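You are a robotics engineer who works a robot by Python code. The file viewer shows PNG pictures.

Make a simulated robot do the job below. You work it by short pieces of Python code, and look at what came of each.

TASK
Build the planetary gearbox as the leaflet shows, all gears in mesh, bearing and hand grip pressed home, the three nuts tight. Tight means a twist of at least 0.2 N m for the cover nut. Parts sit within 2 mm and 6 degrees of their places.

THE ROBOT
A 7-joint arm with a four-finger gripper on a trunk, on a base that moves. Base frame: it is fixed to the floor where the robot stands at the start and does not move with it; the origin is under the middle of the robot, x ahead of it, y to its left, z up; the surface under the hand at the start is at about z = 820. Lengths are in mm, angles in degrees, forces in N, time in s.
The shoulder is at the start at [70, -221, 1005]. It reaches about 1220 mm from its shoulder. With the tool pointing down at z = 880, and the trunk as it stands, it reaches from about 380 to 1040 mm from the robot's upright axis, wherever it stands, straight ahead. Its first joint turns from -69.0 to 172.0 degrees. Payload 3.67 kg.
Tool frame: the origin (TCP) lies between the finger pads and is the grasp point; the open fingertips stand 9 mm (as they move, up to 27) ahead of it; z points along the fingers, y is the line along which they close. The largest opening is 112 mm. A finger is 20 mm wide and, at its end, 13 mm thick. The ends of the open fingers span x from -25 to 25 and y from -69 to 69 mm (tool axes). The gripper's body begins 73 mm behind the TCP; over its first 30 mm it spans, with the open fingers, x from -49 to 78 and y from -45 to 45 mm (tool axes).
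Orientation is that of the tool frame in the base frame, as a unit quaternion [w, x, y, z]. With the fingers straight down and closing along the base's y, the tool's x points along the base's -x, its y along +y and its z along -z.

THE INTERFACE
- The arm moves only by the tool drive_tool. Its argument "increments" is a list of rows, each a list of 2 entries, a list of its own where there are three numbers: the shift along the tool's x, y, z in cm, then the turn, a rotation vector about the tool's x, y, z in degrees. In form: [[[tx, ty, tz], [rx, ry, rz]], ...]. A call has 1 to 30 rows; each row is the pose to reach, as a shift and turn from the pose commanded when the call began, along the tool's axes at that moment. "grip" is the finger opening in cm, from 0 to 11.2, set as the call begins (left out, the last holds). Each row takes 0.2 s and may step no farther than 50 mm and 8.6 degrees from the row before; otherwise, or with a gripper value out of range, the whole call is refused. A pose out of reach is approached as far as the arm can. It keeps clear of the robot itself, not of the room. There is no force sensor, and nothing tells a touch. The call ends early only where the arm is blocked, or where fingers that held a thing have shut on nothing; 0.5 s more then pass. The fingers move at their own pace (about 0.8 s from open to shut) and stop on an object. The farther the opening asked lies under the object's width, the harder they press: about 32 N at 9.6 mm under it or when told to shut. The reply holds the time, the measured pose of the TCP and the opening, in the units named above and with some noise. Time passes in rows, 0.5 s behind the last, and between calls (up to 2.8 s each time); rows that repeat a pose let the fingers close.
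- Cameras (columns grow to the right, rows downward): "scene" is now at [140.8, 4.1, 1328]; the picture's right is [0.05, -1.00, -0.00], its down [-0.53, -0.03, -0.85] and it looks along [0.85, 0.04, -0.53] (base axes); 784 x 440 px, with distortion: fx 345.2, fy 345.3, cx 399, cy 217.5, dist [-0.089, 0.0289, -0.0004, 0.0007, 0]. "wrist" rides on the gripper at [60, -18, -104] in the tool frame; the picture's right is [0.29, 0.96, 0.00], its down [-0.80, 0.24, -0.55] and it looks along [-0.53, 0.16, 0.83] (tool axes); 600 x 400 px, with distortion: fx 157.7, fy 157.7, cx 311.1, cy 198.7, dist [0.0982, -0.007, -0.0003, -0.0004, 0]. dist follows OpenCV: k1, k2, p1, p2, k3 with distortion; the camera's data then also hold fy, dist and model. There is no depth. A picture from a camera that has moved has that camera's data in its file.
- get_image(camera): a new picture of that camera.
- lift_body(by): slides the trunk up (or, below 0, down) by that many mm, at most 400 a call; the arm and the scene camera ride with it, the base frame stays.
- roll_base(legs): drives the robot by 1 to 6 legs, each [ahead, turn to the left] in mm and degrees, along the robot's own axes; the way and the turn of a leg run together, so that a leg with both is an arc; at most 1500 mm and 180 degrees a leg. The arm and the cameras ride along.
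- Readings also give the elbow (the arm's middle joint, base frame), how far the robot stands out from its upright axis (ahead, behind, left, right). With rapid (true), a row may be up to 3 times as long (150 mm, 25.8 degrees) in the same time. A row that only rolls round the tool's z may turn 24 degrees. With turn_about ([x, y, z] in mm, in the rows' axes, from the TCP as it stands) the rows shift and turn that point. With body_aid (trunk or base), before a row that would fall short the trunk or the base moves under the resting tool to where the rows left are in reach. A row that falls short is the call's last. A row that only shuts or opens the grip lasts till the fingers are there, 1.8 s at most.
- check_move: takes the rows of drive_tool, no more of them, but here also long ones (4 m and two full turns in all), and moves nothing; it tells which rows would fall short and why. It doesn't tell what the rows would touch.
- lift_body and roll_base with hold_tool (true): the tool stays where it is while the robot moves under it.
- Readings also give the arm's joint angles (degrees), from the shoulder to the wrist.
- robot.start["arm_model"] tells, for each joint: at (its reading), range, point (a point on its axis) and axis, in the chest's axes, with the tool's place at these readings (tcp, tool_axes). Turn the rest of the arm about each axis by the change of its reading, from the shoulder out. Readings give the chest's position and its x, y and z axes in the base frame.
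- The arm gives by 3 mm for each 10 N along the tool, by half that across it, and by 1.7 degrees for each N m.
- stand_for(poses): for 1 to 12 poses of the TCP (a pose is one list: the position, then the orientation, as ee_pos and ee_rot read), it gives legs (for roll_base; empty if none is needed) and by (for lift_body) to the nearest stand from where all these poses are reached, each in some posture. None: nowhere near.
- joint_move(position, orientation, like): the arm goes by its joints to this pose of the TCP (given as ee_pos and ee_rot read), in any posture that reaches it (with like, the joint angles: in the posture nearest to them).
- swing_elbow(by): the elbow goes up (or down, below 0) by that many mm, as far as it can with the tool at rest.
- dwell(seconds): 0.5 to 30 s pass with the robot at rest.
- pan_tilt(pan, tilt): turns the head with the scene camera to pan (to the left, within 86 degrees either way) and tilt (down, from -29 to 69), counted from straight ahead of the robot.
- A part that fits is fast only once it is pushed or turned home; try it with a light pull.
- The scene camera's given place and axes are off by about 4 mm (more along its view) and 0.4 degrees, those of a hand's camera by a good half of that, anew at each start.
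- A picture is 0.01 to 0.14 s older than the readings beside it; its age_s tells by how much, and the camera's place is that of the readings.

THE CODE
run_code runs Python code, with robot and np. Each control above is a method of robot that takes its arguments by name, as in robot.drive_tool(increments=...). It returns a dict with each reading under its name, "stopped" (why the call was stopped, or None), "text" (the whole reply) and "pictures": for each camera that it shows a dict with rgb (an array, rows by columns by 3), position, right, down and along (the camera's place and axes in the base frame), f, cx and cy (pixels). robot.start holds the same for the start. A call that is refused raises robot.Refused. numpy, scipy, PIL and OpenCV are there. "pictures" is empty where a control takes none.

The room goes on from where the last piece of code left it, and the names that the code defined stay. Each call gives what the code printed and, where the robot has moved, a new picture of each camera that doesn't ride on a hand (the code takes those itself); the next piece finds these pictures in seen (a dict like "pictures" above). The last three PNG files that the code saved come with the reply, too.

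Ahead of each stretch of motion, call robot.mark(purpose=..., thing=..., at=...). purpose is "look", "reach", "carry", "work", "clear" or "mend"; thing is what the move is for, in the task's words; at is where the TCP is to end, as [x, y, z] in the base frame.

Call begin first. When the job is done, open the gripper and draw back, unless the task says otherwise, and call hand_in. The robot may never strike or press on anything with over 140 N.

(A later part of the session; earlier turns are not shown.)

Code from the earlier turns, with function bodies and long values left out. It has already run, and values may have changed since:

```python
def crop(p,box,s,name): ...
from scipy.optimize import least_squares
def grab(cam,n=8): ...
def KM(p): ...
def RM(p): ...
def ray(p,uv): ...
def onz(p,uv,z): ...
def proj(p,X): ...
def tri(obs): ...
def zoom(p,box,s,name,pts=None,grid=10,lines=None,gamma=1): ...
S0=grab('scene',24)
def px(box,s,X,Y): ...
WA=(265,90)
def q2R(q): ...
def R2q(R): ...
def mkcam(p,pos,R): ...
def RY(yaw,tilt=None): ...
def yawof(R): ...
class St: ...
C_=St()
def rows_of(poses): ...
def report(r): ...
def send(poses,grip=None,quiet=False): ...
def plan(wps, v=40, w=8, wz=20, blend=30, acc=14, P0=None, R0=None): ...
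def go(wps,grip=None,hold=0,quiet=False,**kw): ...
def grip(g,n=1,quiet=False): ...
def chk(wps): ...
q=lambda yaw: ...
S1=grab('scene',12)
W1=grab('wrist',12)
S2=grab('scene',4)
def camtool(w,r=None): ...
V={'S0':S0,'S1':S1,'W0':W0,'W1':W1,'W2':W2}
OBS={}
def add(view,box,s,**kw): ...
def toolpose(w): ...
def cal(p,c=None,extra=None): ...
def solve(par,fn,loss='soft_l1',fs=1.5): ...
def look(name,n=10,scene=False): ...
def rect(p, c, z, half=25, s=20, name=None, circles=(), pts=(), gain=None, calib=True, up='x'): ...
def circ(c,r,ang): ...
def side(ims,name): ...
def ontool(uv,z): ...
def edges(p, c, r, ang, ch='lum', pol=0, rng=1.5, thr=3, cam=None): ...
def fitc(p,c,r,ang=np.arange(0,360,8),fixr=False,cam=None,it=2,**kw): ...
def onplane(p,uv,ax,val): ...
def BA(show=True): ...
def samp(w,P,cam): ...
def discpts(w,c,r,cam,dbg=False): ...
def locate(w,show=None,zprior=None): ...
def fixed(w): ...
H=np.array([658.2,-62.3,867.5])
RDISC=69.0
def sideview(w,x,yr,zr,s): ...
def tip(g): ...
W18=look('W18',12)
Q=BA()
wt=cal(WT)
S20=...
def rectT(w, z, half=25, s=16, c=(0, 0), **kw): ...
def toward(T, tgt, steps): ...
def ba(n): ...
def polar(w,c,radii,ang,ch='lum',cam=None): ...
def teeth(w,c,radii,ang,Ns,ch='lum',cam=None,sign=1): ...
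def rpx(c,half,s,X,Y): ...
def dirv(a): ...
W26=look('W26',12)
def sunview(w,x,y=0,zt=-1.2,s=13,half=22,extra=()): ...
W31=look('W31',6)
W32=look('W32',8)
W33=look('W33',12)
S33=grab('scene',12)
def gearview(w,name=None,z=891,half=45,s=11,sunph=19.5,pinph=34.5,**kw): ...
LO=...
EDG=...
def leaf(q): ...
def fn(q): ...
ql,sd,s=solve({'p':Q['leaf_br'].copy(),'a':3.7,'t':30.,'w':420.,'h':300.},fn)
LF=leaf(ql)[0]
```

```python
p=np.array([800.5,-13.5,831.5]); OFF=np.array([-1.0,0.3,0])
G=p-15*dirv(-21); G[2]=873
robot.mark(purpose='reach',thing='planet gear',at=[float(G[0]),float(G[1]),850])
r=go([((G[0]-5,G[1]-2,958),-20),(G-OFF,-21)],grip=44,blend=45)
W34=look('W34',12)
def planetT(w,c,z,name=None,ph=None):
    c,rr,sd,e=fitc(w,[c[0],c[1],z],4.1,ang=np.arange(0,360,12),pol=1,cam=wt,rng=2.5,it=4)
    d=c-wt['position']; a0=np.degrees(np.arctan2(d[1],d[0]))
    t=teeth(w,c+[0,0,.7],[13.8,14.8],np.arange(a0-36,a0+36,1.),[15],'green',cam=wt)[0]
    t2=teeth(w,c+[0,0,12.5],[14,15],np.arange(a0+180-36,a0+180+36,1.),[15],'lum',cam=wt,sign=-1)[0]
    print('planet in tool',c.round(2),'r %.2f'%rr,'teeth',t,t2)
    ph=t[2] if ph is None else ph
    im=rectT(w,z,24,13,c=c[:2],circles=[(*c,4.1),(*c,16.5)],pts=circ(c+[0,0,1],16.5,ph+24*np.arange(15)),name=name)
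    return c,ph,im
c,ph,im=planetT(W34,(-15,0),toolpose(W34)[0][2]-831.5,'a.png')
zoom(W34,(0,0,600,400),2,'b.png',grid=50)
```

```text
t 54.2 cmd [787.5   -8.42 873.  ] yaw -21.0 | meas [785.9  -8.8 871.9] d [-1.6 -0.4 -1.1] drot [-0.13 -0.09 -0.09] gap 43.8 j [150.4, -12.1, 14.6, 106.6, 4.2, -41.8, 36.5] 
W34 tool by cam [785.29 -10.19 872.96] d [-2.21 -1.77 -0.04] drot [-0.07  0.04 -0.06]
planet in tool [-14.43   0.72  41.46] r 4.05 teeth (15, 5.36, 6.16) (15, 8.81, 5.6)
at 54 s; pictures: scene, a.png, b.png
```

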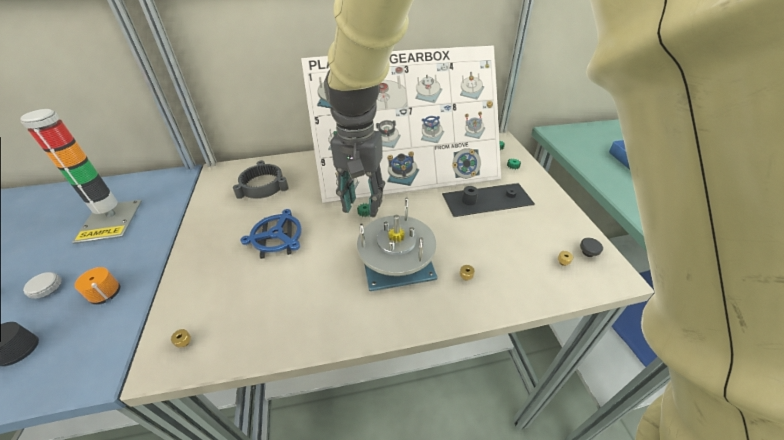

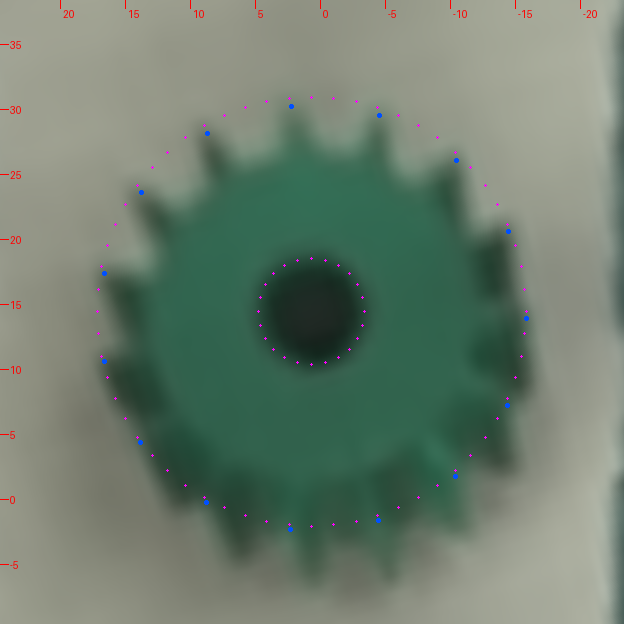

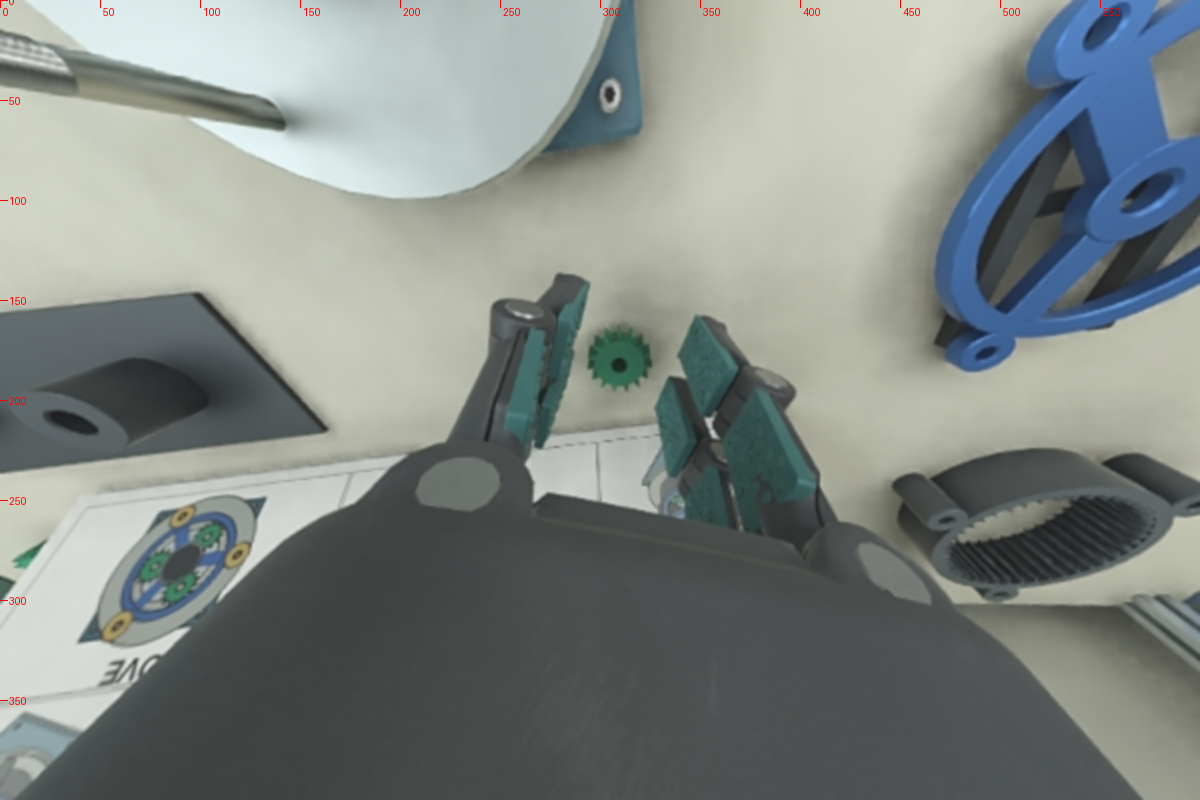

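```python
def tshift(d): return C_.P+C_.R@np.array(d,float)
r=go([(tshift([.6,.7,23.2]),None)],acc=10)
W35=look('W35',8)
r=grip(27,2)
W36=look('W36',10)
zz=np.mean([toolpose(W35)[0][2],toolpose(W36)[0][2],W35['read']['ee_pos'][2]-.2,W36['read']['ee_pos'][2]-.2,C_.P[2]-.4]); print(zz)
c1,ph,im1=planetT(W35,(-15,0),zz-831.5)
c2,ph,im2=planetT(W36,(-15,0),zz-831.5)
side([im1,im2],'a.png')
```

```text
t 55.0 cmd [787.19  -7.56 849.8 ] yaw -21.0 | meas [786.9  -8.1 849.9] d [-0.3 -0.5  0.1] drot [-0.02 -0.11  0.02] gap 43.8 j [148.6, -12.6, 14.5, 106.9, 4.4, -39.7, 36.6] 
W35 tool by cam [786.01  -6.35 849.04] d [-1.18  1.21 -0.76] drot [-0.13 -0.02 -0.01]
t 56.0 cmd [787.19  -7.56 849.8 ] yaw -21.0 | meas [787.1  -8.2 849.9] d [-0.1 -0.6  0.1] drot [-0.02 -0.11  0.02] gap 32.7 j [148.6, -12.6, 14.5, 106.9, 4.4, -39.7, 36.6] 
W36 tool by cam [786.13  -6.51 849.05] d [-1.06  1.05 -0.75] drot [-0.12 -0.03  0.  ]
849.3769105027015
planet in tool [-15.51  -1.42  17.88] r 4.06 teeth (15, 6.56, 5.37) (15, 10.75, 5.37)
planet in tool [-15.26   0.19  17.88] r 4.10 teeth (15, 6.27, 6.16) (15, 7.45, 4.56)
at 56 s; pictures: scene, a.png
```

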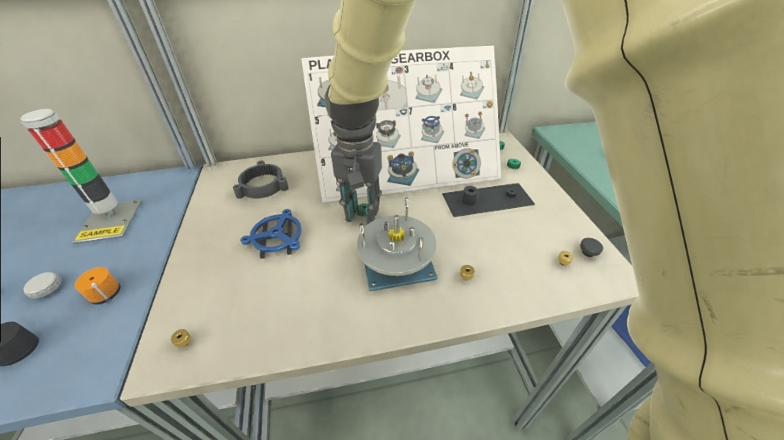

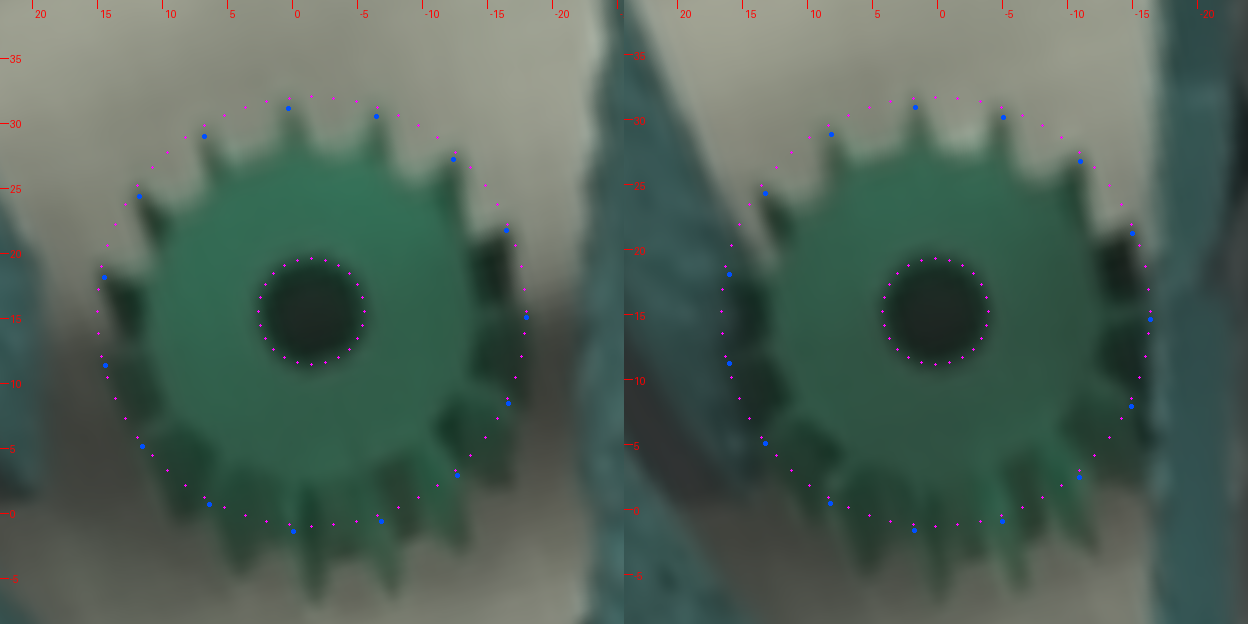

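```python
def tcp_for(pt,c,yaw,z):
    G=np.array([pt[0],pt[1],0.])-RY(yaw)@np.array([c[0],c[1],0]); G[2]=z; return G
OFF=np.array([-1.6,0.6,0])
pin=H+27*dirv(154.5); yaw=-31.5; cp=c2.copy()
G=tcp_for(pin,cp,yaw,927)
robot.mark(purpose='carry',thing='planet gear',at=[float(G[0]),float(G[1]),908])
P0=C_.P.copy()
r=go([((P0[0]-3,P0[1]-2,972),-23),((G[0]-OFF[0],G[1]-OFF[1],972),yaw),(G-OFF,yaw)],blend=28,acc=11)
W37=look('W37',12); T=locate(W37,'a.png'); print('want',G)
c,ph,im=planetT(W37,cp,cp[2])
side([im,gearview(W37,s=8,half=40,gain=(20,200))],'b.png')
```

```text
t 58.8 cmd [622.32 -43.47 927.  ] yaw -31.5 | meas [620.2 -43.3 926.2] d [-2.1  0.2 -0.8] drot [0.03 0.11 0.07] gap 32.7 j [167.1, -4.1, 21.7, 128.1, -1.6, -38.5, 54.8] 
W37 tool by cam [619.38 -40.91 926.32] d [-2.95  2.56 -0.68] drot [0.06 0.06 0.07]
disc [657.77 -62.11 867.5 ] r 69.07 sd 0.38 n 31 -> tool [619.91 -41.14 926.15] minus cmd [-2.41  2.33 -0.85]
want [620.72345139 -42.8681248  927.        ]
planet in tool [-15.26   0.21  17.88] r 4.07 teeth (15, 6.99, 6.14) (15, 22.33, 5.25)
at 59 s; pictures: scene, a.png, b.png
```

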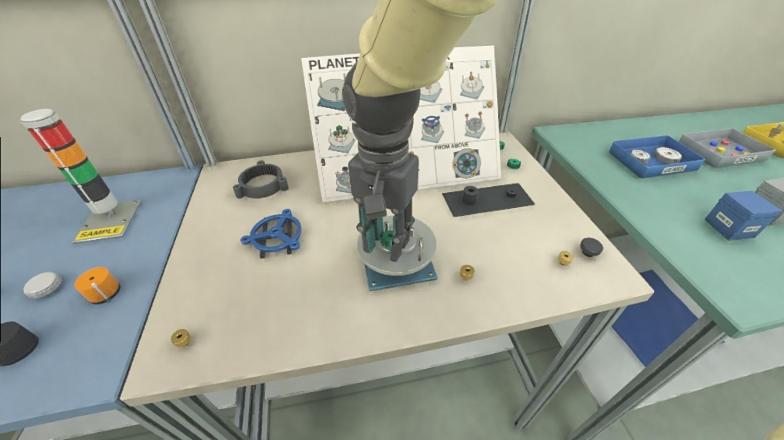

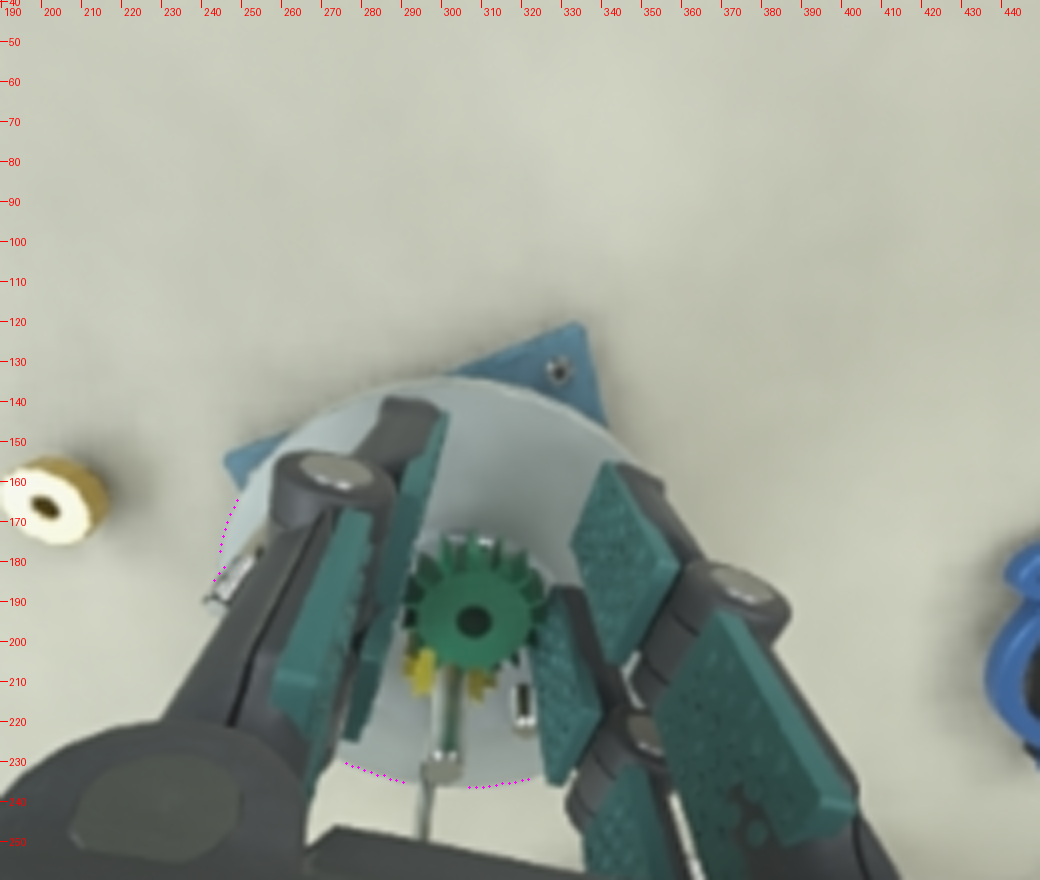

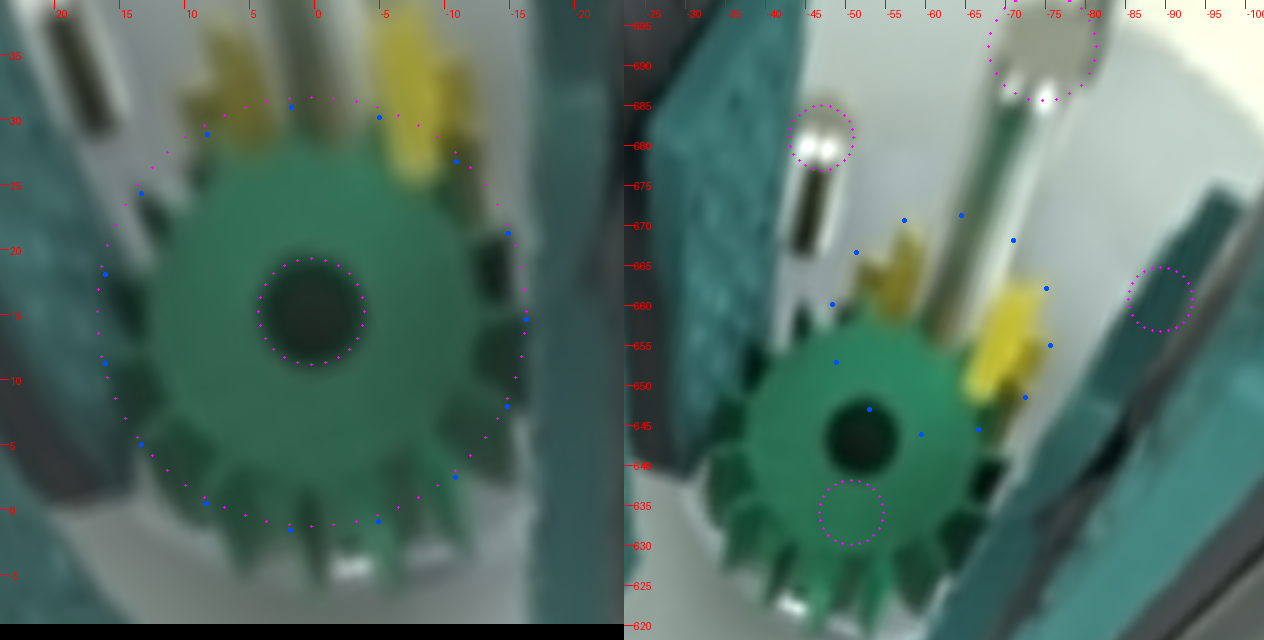

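```python
for n in ('W2','W5'):
    locate(V[n]); w=fixed(V[n]); cam=cal(w)
    e=edges(w,H-[0,0,8],69,np.arange(240,300,3),pol=-1,rng=2)
    print([(d,np.mean(np.hypot(*(onz(cam,e,H[2]-d)-H)[:,:2].T)).round(2)) for d in (6,7,8,9)])
TH=7.5
def locate(w,show=None,quiet=False):
    cam0=cal(w); sh=np.zeros(3); ang=np.arange(0,360,1.5); ca,sa=np.cos(np.radians(ang)),np.sin(np.radians(ang))
    for it in range(3):
        cam=dict(cam0); cam['position']=cam0['position']+sh
        d=cam['position'][:2]-H[:2]; top=(d[0]*ca+d[1]*sa)<RDISC
        E=[];Z=[];Wt=[]
        for m,z in ((top,H[2]),(~top,H[2]-TH)):
            c=np.r_[H[:2],z]
            i1=samp(w,circ(c,RDISC-2.6,ang),cam); o1=samp(w,circ(c,RDISC+2.6,ang),cam); i2=samp(w,circ(c,RDISC-1.6,ang),cam)
            Y=lambda a:((a[:,0]+a[:,1])/2-a[:,2])/a.mean(1).clip(1)
            li,lo=i1.mean(1),o1.mean(1)
            sm=lambda a:(np.abs(a-np.roll(a,1))<6)&(np.abs(a-np.roll(a,-1))<6)
            ins=m&(li>110)&(np.abs(Y(i1))<.05)&sm(li)&sm(lo)
            be=ins&(lo>130)&(Y(o1)-Y(i1)>.045); bl=ins&(Y(o1)<-.17)&(li-lo>15)
            er=lambda a:a&np.roll(a,1)&np.roll(a,-1)
            be,bl=er(be),er(bl); lum=be&(lo-li>12)
            for mm,ch,pol,wg in ((lum,'lum',1,1),(be&~lum,'yel',1,.6),(bl,'lum',-1,1)):
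                e=edges(w,c,RDISC,ang[mm],ch=ch,pol=pol,rng=2 if it<2 else 1.2,thr=1.5,cam=cam)
                E+=list(e);Z+=[z]*len(e);Wt+=[wg]*len(e)
        E=np.array(E);Z=np.array(Z);Wt=np.array(Wt); D=ray(cam0,E)
        def f(x):
            o=cam0['position']+x; P=o+D*((Z-o[2])/D[:,2])[:,None]
            return np.r_[(np.hypot(P[:,0]-H[0],P[:,1]-H[1])-RDISC)*Wt,x*.1]
        s=least_squares(f,sh,loss='soft_l1',f_scale=.15); sh=s.x
    w['shift']=sh; T=toolpose(w)[0]+sh; w['T']=T
    if not quiet: print('sd %.2f n %d'%(np.std(s.fun[:-3]),len(E)),'-> tool',T.round(2),'minus cmd',(T-w['cmd'][0]).round(2))
    if show: zoom(w,(190,40,450,260),4,show,pts=E)
    return T
for n in ('W10','W12','W17','W23','W30','W33'):
    old=V[n]['T'].copy(); print(n,(locate(V[n])-old).round(2))
T=locate(W37,'a.png'); print(G)
gearview(W37,'b.png',s=10,half=45,gain=(20,200))
```

```text
disc [658.5  -62.47 867.5 ] r 68.95 sd 0.17 n 92 -> tool [ 703.7  -248.59  984.59] minus cmd [-0.31  0.01  0.17]
[(6, np.float64(70.37)), (7, np.float64(69.81)), (8, np.float64(69.25)), (9, np.float64(68.7))]
disc [658.21 -61.74 867.5 ] r 68.99 sd 0.21 n 92 -> tool [ 693.09 -208.7   938.15] minus cmd [  35.79 -146.5   -11.85]
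[(6, np.float64(70.48)), (7, np.float64(69.99)), (8, np.float64(69.5)), (9, np.float64(69.01))]
sd 0.12 n 137 -> tool [657.45 -64.14 900.54] minus cmd [-1.99  0.51 -0.7 ]
W10 [-0.01 -0.01 -0.07]
sd 0.11 n 137 -> tool [657.17 -62.08 896.66] minus cmd [-1.71  0.89  2.32]
W12 [-0.01  0.01 -0.03]
sd 0.11 n 125 -> tool [657.62 -62.19 919.11] minus cmd [-1.88  0.51 -0.89]
W17 [-0.03  0.04 -0.04]
sd 0.14 n 124 -> tool [658.2  -62.53 904.22] minus cmd [-2.14  0.96  0.32]
W23 [-0.01 -0.01  0.03]
sd 0.12 n 139 -> tool [675.79 -60.9  926.08] minus cmd [-1.34  0.95  0.42]
W30 [-0.02 -0.   -0.04]
sd 0.12 n 132 -> tool [675.79 -61.53 967.08] minus cmd [-1.04  0.33  0.72]
W33 [ 0.   -0.01 -0.06]
sd 0.25 n 58 -> tool [619.88 -41.53 926.06] minus cmd [-2.45  1.93 -0.94]
[620.72345139 -42.8681248  927.        ]
at 59 s; pictures: a.png, b.png
```

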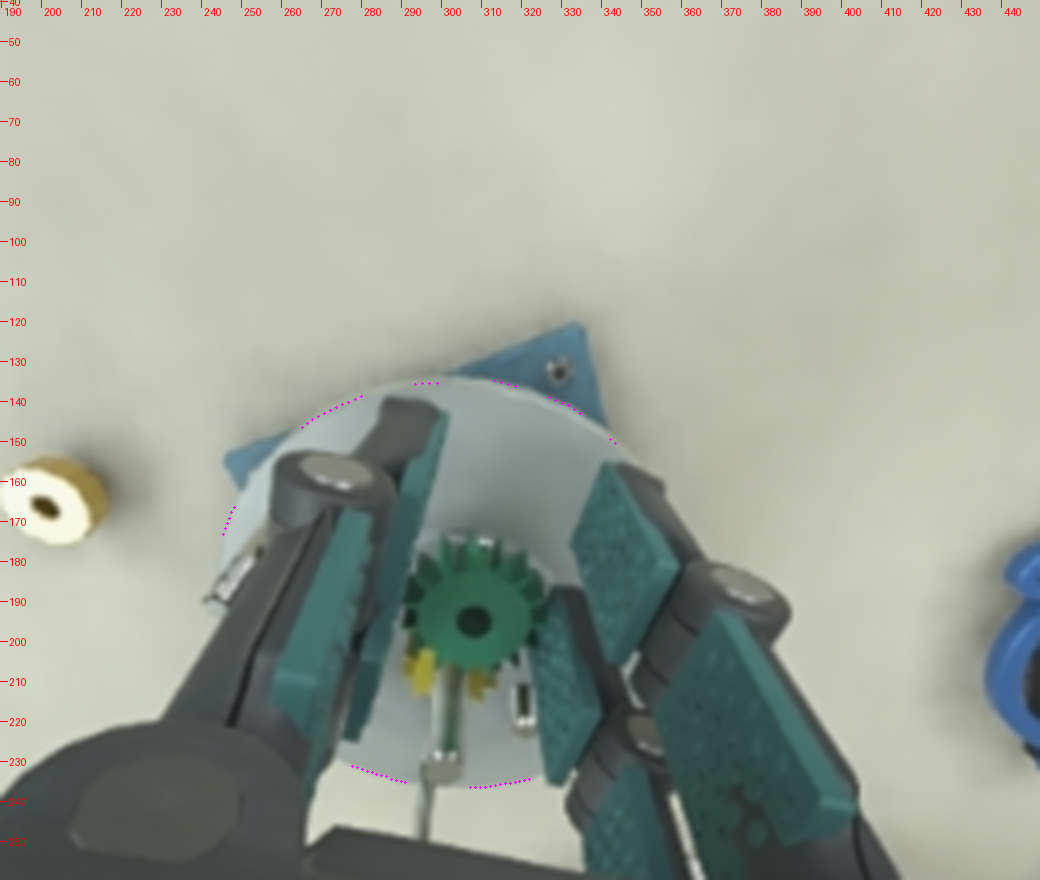

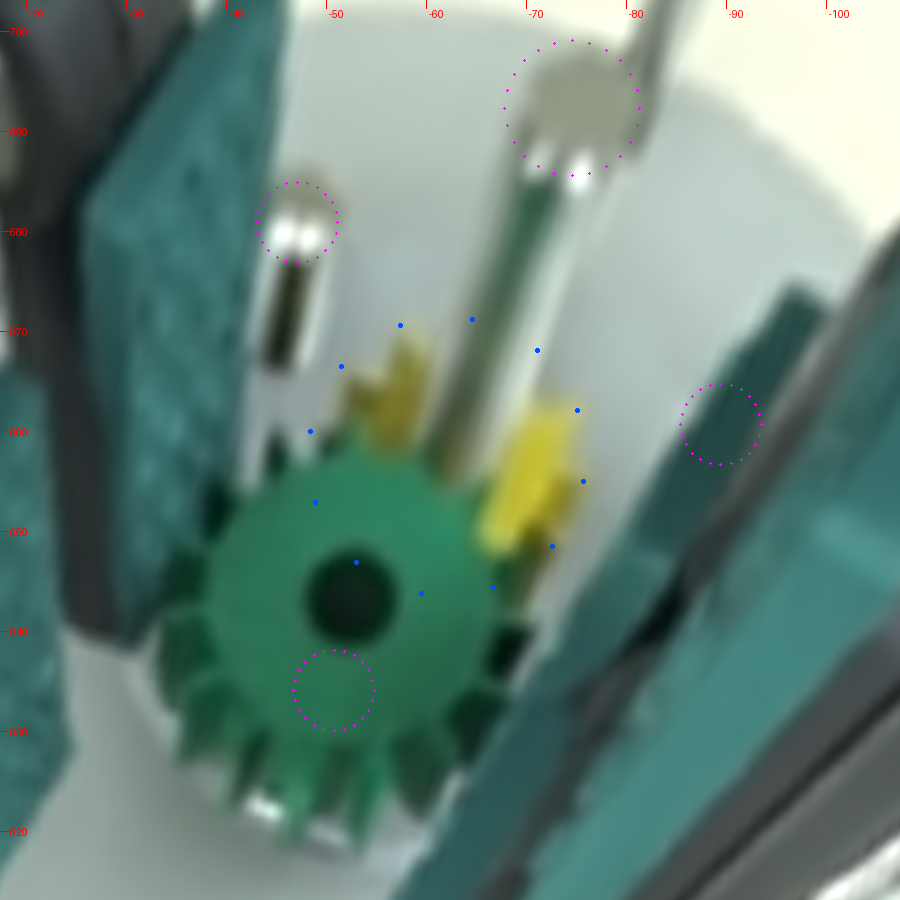

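```python
TH=8.5
T=locate(W37)
r=send(toward(T,G,[(.8,924.6)]))
W38=look('W38',8); T=locate(W38); err=G[:2]-T[:2]; print(err)
if np.linalg.norm(err)<1.0:
    r=send(toward(T,G,[(.8,923.2),(.8,921.3),(.8,919.5)]))
    W39=look('W39',8); T=locate(W39)
    c,ph,im=planetT(W39,cp,cp[2])
    side([im,gearview(W39,s=8,half=40,gain=(20,200))],'b.png')
```

```text
sd 0.25 n 54 -> tool [619.76 -41.41 926.2 ] minus cmd [-2.57  2.05 -0.8 ]
t 59.4 cmd [623.1  -44.63 925.4 ] yaw -31.5 | meas [622.1 -44.8 926. ] d [-1.  -0.2  0.6] drot [0.03 0.11 0.07] gap 32.7 j [166.9, -4.0, 21.5, 128.1, -1.6, -38.4, 54.6] 
W38 tool by cam [620.73 -43.77 924.84] d [-2.36  0.86 -0.56] drot [ 0.08  0.13 -0.01]
sd 0.27 n 63 -> tool [620.91 -42.93 925.16] minus cmd [-2.19  1.7  -0.24]
[-0.18634672  0.05897875]
t 60.2 cmd [622.95 -44.58 919.74] yaw -31.5 | meas [621.2 -43.9 919.2] d [-1.7  0.7 -0.5] drot [0.03 0.11 0.07] gap 32.7 j [166.4, -4.2, 21.4, 128.3, -1.7, -37.6, 54.6] 
W39 tool by cam [620.87 -43.67 917.97] d [-2.07  0.91 -1.77] drot [0.06 0.11 0.01]
sd 0.28 n 61 -> tool [621.35 -43.19 919.04] minus cmd [-1.6   1.39 -0.7 ]
planet in tool [-15.37   0.24  17.88] r 4.01 teeth (15, 7.22, 6.08) (15, 8.57, 4.94)
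at 60 s; pictures: scene, b.png
```

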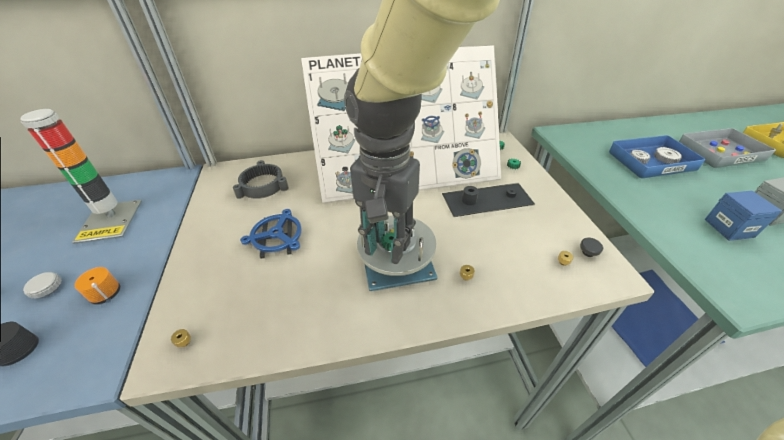

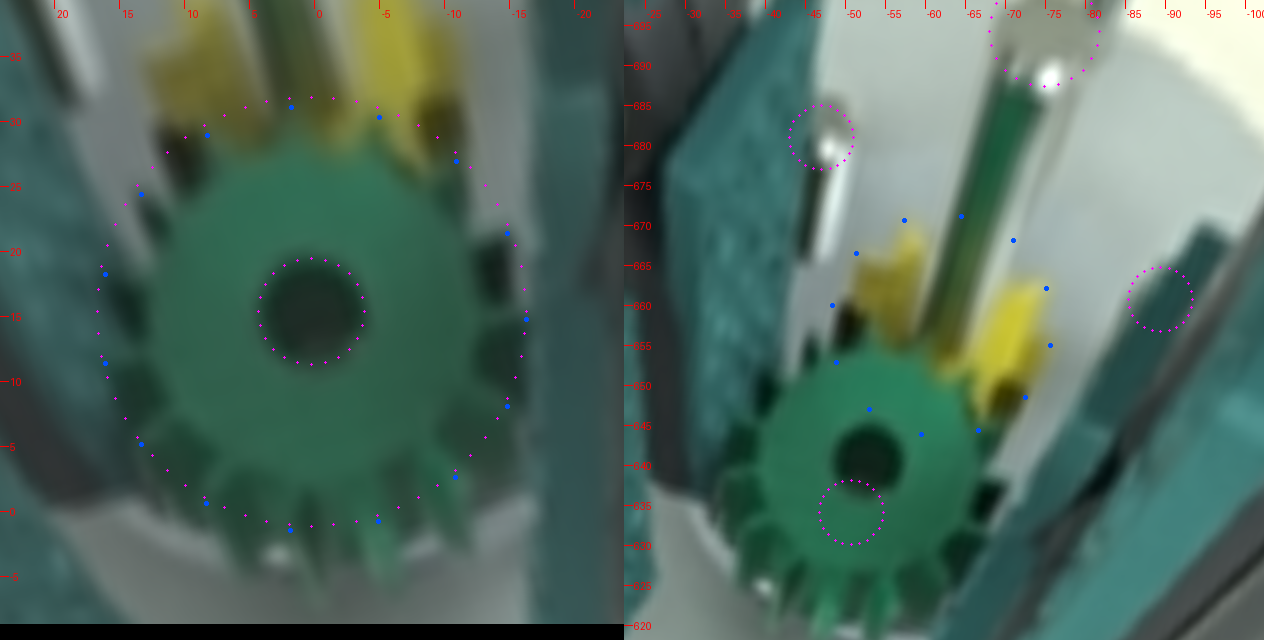

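```python
r=send(toward(T,G,[(.4,915),(.4,911),(.4,907.8)]))
W40=look('W40',6); T=locate(W40)
c,ph,im=planetT(W40,cp,cp[2])
if T[2]<909.5 and np.linalg.norm(c-cp)<1:
    robot.mark(purpose='clear',thing='planet gear',at=[float(G[0]),float(G[1]),965])
    r=grip(44)
    r=go([(C_.P+[0,0,58],None)],acc=13)
    W41=look('W41',10); T=locate(W41)
    side([im,gearview(W41,s=7,half=45,gain=(20,200))],'b.png')
    S41=grab('scene',10); V['S41']=S41; zoom(S41,(365,200,435,265),12,'c.png')
```

```text
t 61.3 cmd [622.7  -44.45 908.5 ] yaw -31.5 | meas [622.1 -44.2 909.1] d [-0.6  0.3  0.6] drot [0.03 0.11 0.07] gap 32.7 j [165.4, -4.6, 21.3, 128.6, -1.6, -36.2, 54.6] 
W40 tool by cam [621.79 -44.35 908.13] d [-0.9   0.11 -0.36] drot [ 0.03  0.15 -0.  ]
sd 0.23 n 55 -> tool [621.49 -42.93 908.35] minus cmd [-1.2   1.53 -0.15]
planet in tool [-15.53   5.28  17.88] r 9.45 teeth (15, 4.24, 2.02) (15, 3.76, 0.64)
at 61 s; pictures: scene
```

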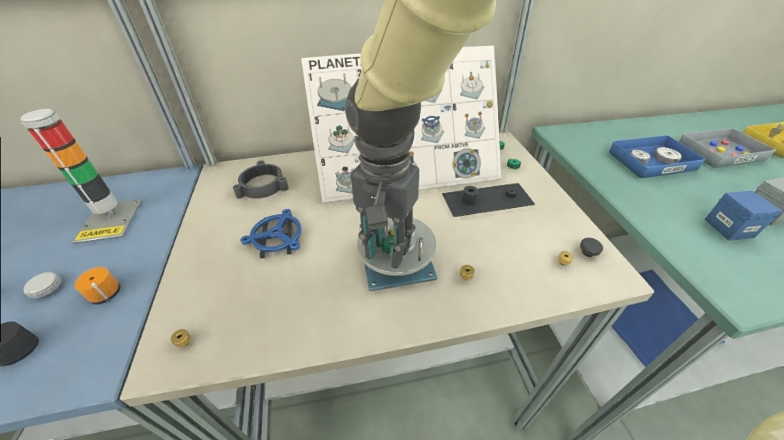

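```python
side([rectT(W40,cp[2],24,13,c=cp[:2],circles=[(*cp,4.1),(*cp,16.5)]),gearview(W40,s=7,half=45,gain=(20,200))],'b.png')
```

```text
at 61 s; pictures: b.png
```

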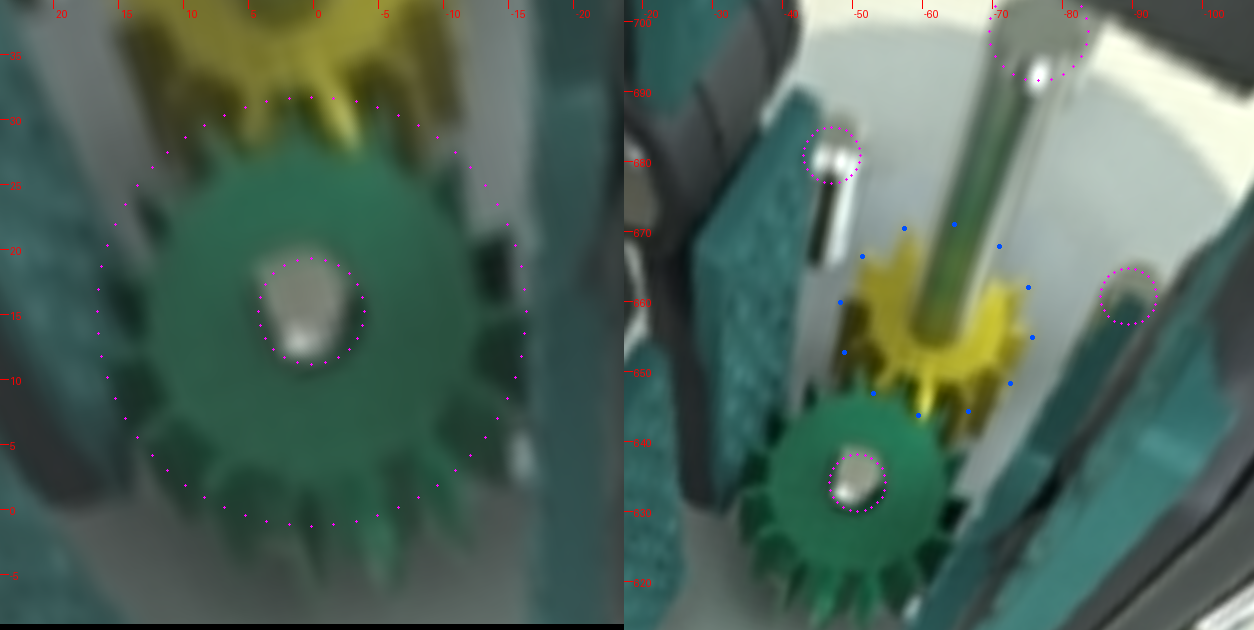

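```python
robot.mark(purpose='clear',thing='planet gear',at=[float(G[0]),float(G[1]),965])
r=grip(44)
p=np.array([927.8,-397.2,831.2]); OFF=np.array([-1.0,-0.3,0])
G=p+15*dirv(1.1); G[2]=873
robot.mark(purpose='reach',thing='planet gear',at=[float(G[0]),float(G[1]),850])
P0=C_.P.copy()
r=go([((P0[0],P0[1],978),None),((700,-190,972),-18),((820,-399,930),1.1),((G[0]-10,G[1]-1,895),1.1),(G-OFF,1.1)],blend=30,v=45)
W42=look('W42',12); S42=grab('scene',10); V['S42']=S42
c,ph,im=planetT(W42,(15,0),toolpose(W42)[0][2]-831.4,'a.png')
zoom(W42,(0,0,600,400),2,'b.png',grid=50)
zoom(S42,(365,200,435,265),12,'c.png')
```

```text
t 61.8 cmd [622.7  -44.45 908.5 ] yaw -31.5 | meas [622.3 -44.4 908.9] d [-0.4  0.1  0.4] drot [0.03 0.11 0.07] gap 43.9 j [165.4, -4.6, 21.3, 128.6, -1.6, -36.2, 54.5] 
t 65.7 cmd [ 943.8  -396.61  873.  ] yaw 1.1 | meas [ 944.2 -395.6  874. ] d [0.4 1.  1. ] drot [-0.11 -0.    0.05] gap 43.9 j [136.8, 24.8, 10.5, 83.2, -30.3, -57.7, 6.8] 
W42 tool by cam [ 942.55 -396.79  874.4 ] d [-1.24 -0.18  1.4 ] drot [-0.11  0.06 -0.03]
planet in tool [15.69 -0.06 43.  ] r 4.16 teeth (15, 5.87, 5.95) (15, 2.5, 6.21)
at 66 s; pictures: scene, a.png, b.png, c.png
```

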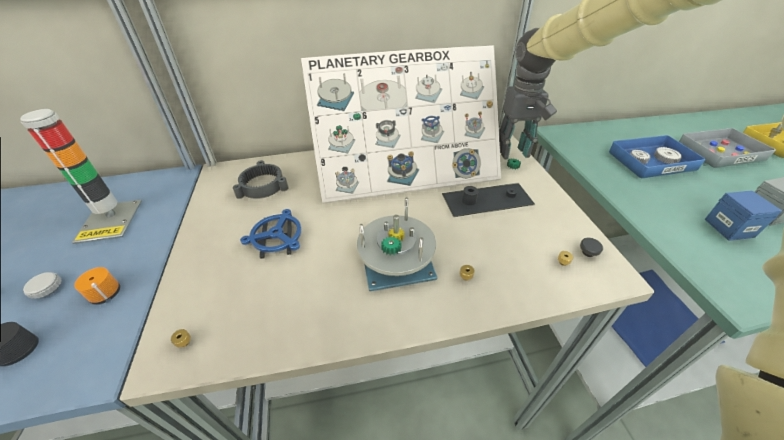

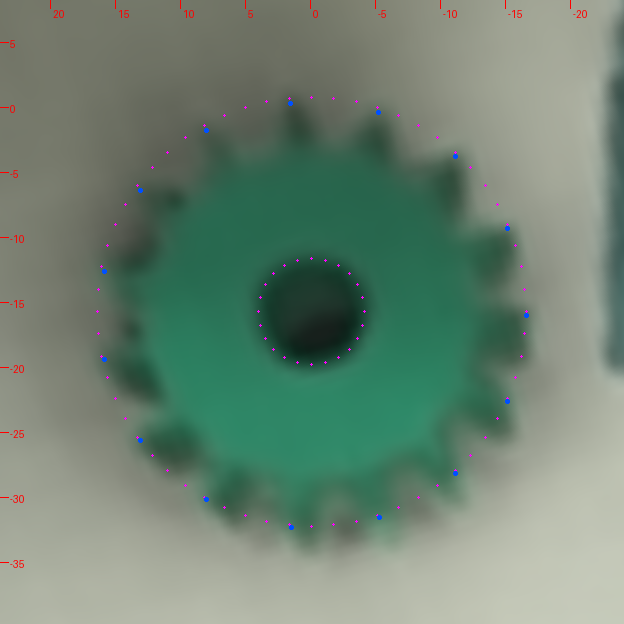

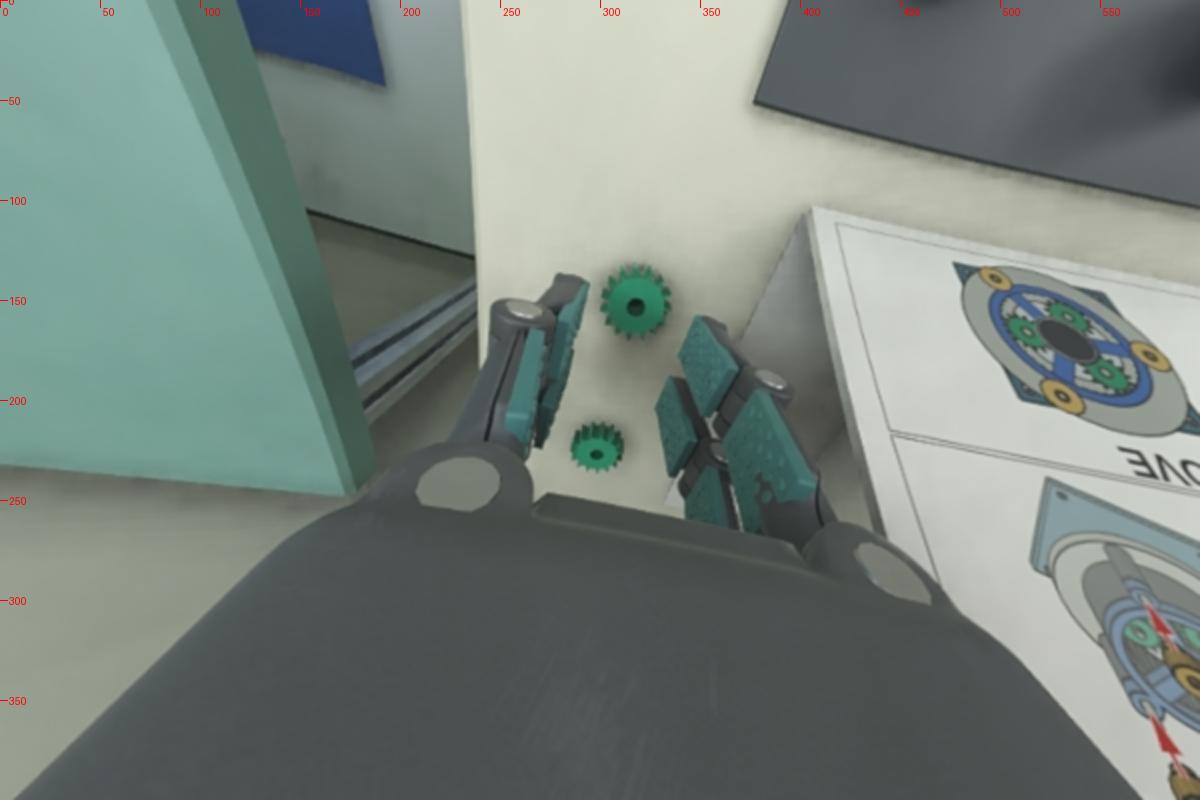

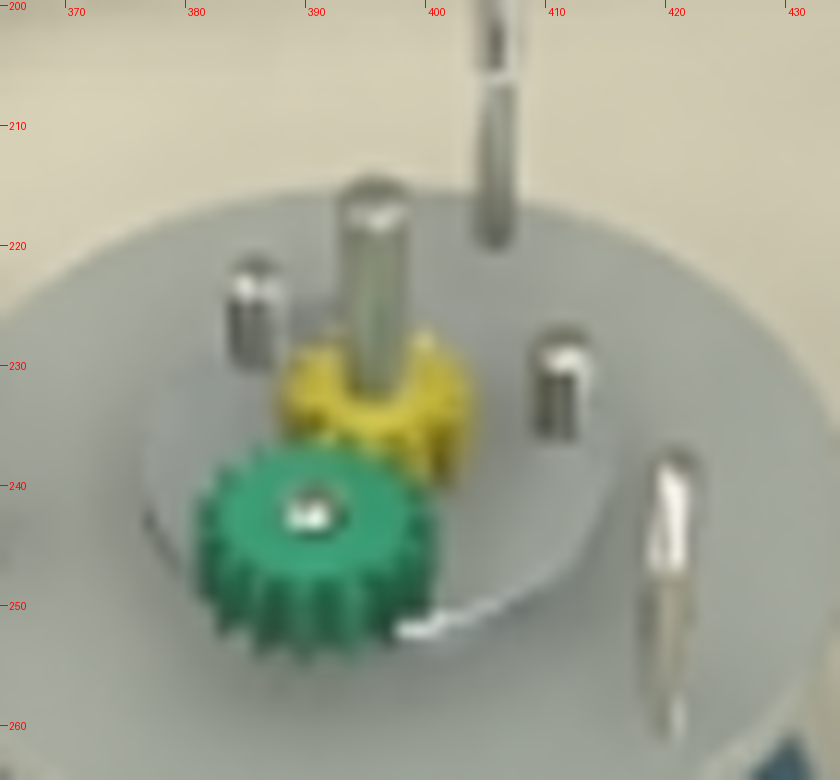

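```python
for uv in [(402,108),(372,165),(333,250),(338,240)]: print(onz(cal(W42),uv,817.7))
r=go([(tshift([.5,-.1,24.3]),None)],acc=10)
W43=look('W43',8)
r=grip(27,2)
W44=look('W44',10)
zz=np.mean([toolpose(W43)[0][2],toolpose(W44)[0][2],W43['read']['ee_pos'][2]-.2,W44['read']['ee_pos'][2]-.2,C_.P[2]+.8]); print(zz)
c2,ph,im2=planetT(W44,(15,0),zz-831.5,'a.png')
zoom(W42,(260,90,460,280),5,'b.png')
w=W42
c,rr,sd,e=fitc(w,Q['pl2'],4,ang=np.arange(0,360,15),pol=1,rng=2.5,it=4); print(c,teeth(w,c,[13.5,14.5],np.arange(-40,56,1.),[15],'lum',sign=-1))
zoom(W1,(255,160,345,260),9,'c.png')
```

```text
[ 874.52147413 -339.77271064  817.7       ]
[ 925.56934663 -337.15866431  817.7       ]
[1064.11300128 -324.74550622  817.7       ]
[1041.61243924 -325.9736036   817.7       ]
t 66.7 cmd [ 943.3  -396.72  848.7 ] yaw 1.1 | meas [ 942.3 -396.1  847.6] d [-1.   0.6 -1.1] drot [-0.11 -0.12  0.05] gap 43.9 j [135.3, 24.8, 10.1, 83.9, -30.5, -55.3, 7.0] 
W43 tool by cam [ 942.17 -396.47  847.89] d [-1.13  0.25 -0.81] drot [ 0.02 -0.08  0.04]
t 67.4 cmd [ 943.3  -396.72  848.7 ] yaw 1.1 | meas [ 942.  -396.1  848.1] d [-1.3  0.6 -0.6] drot [-0.11 -0.12  0.05] gap 32.8 j [135.4, 24.8, 10.0, 84.0, -30.5, -55.3, 6.9] 
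W44 tool by cam [ 940.29 -396.76  848.77] d [-3.01 -0.04  0.07] drot [ 0.    0.03 -0.01]
848.291325216134
planet in tool [14.03  0.3  16.79] r 4.21 teeth (15, 6.49, 5.91) (15, 4.19, 4.77)
[1022.34492862 -390.37211412  831.01722594] [(15, 14.88, 15.77)]
at 67 s; pictures: scene, a.png, b.png, c.png
```

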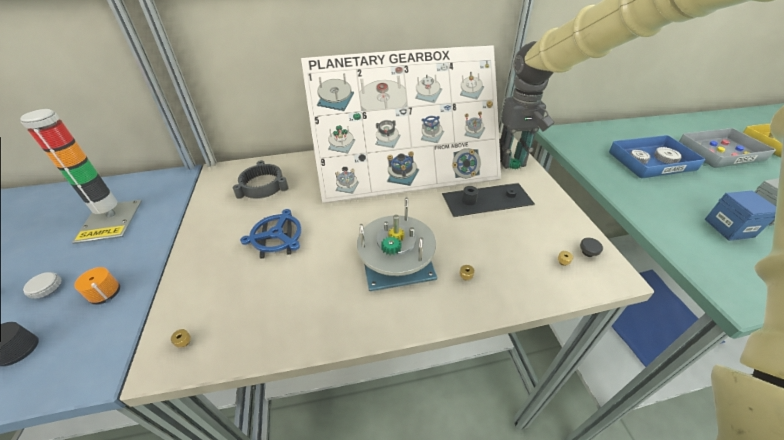

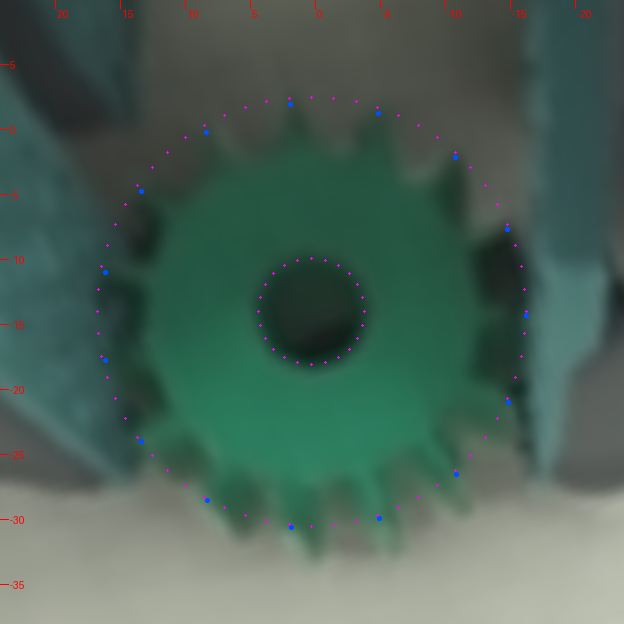

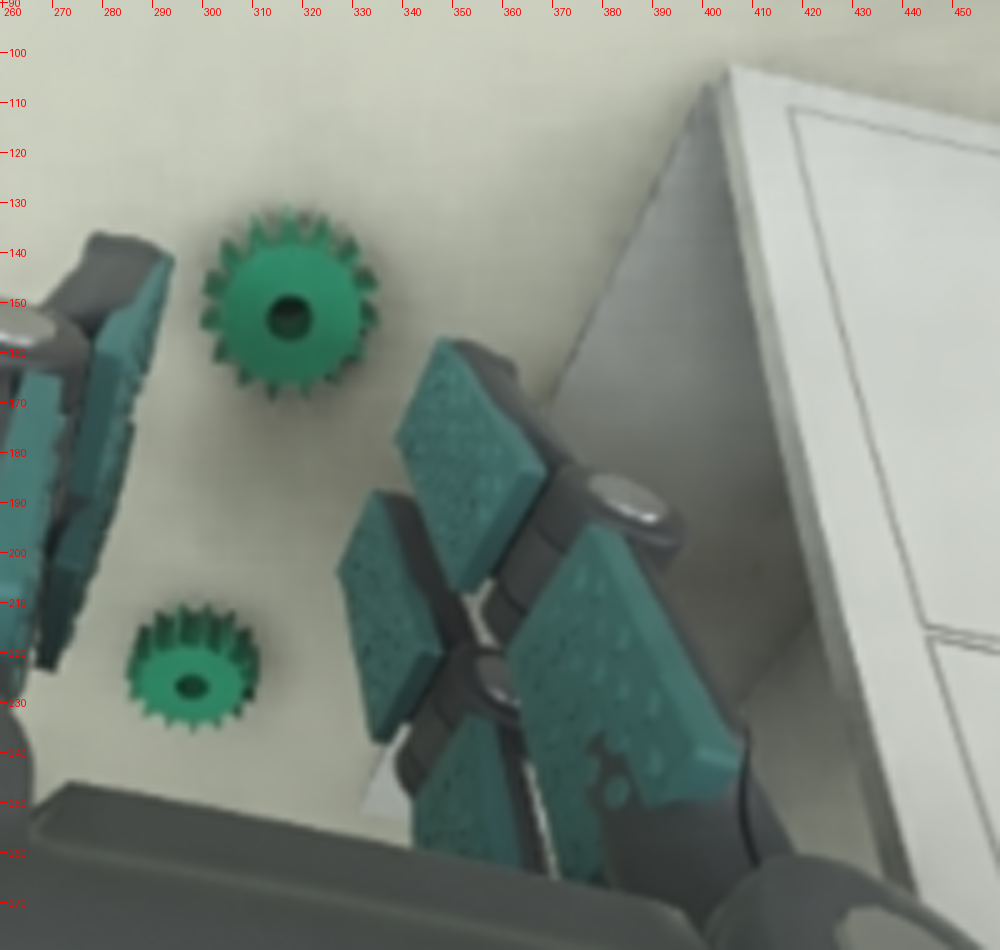

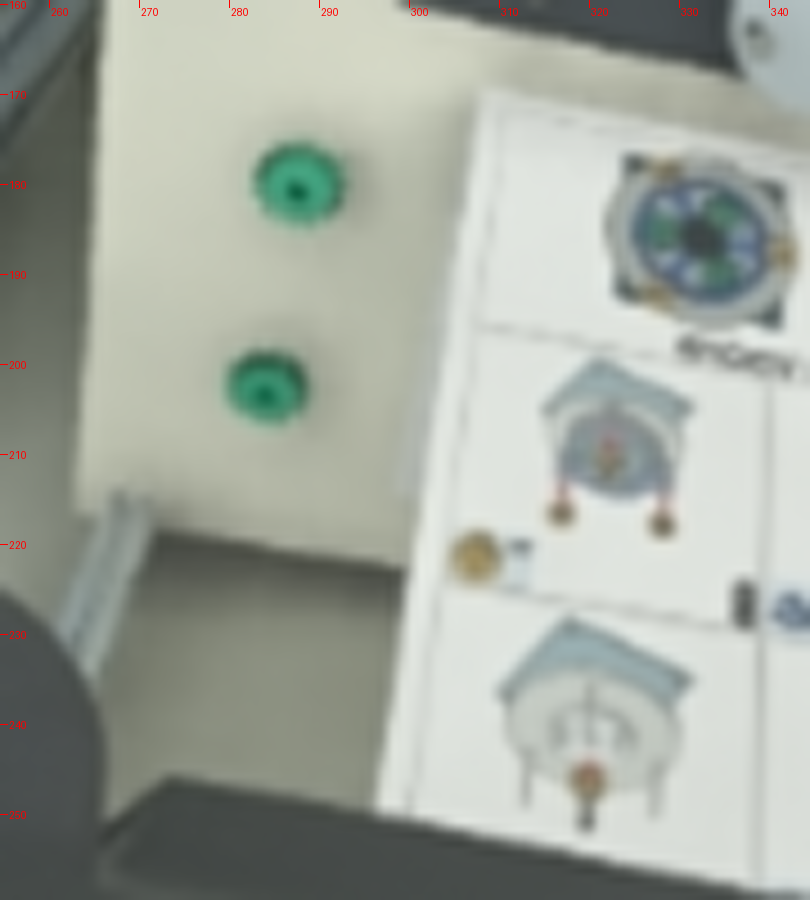

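```python
OFF=np.array([-1.7,0.8,-0.3])
pin=H+27*dirv(34.5); yaw=40.5; cp=c2.copy()
G=tcp_for(pin,cp,yaw,891.5+cp[2]+14+3.5)
robot.mark(purpose='carry',thing='planet gear',at=[float(G[0]),float(G[1]),907])
P0=C_.P.copy()
r=go([((P0[0]-3,P0[1]-1,892),None),((820,-399,935),1.1),((735,-170,975),28),((G[0]-OFF[0],G[1]-OFF[1],972),yaw),(G-OFF,yaw)],blend=28,v=42,acc=11)
W45=look('W45',12); T=locate(W45,'a.png'); print('want',G)
c,ph,im=planetT(W45,cp,cp[2])
side([im,gearview(W45,s=7,half=48,gain=(20,200))],'b.png')
```

```text
t 71.3 cmd [693.02 -38.92 926.09] yaw 40.5 | meas [690.9 -39.9 927.7] d [-2.1 -1.   1.6] drot [0.18 0.19 0.1 ] gap 32.8 j [153.7, 11.4, 31.7, 119.2, -31.0, -47.4, 7.2] 
W45 tool by cam [689.41 -41.12 927.27] d [-3.6  -2.2   1.18] drot [0.15 0.3  0.09]
sd 0.13 n 128 -> tool [691.13 -39.46 926.65] minus cmd [-1.88 -0.54  0.56]
want [691.31678103 -38.12104144 925.79132522]
planet in tool [14.1   0.26 16.79] r 4.20 teeth (15, 7.89, 5.6) (15, 4.08, 19.02)
at 71 s; pictures: scene, a.png, b.png
```

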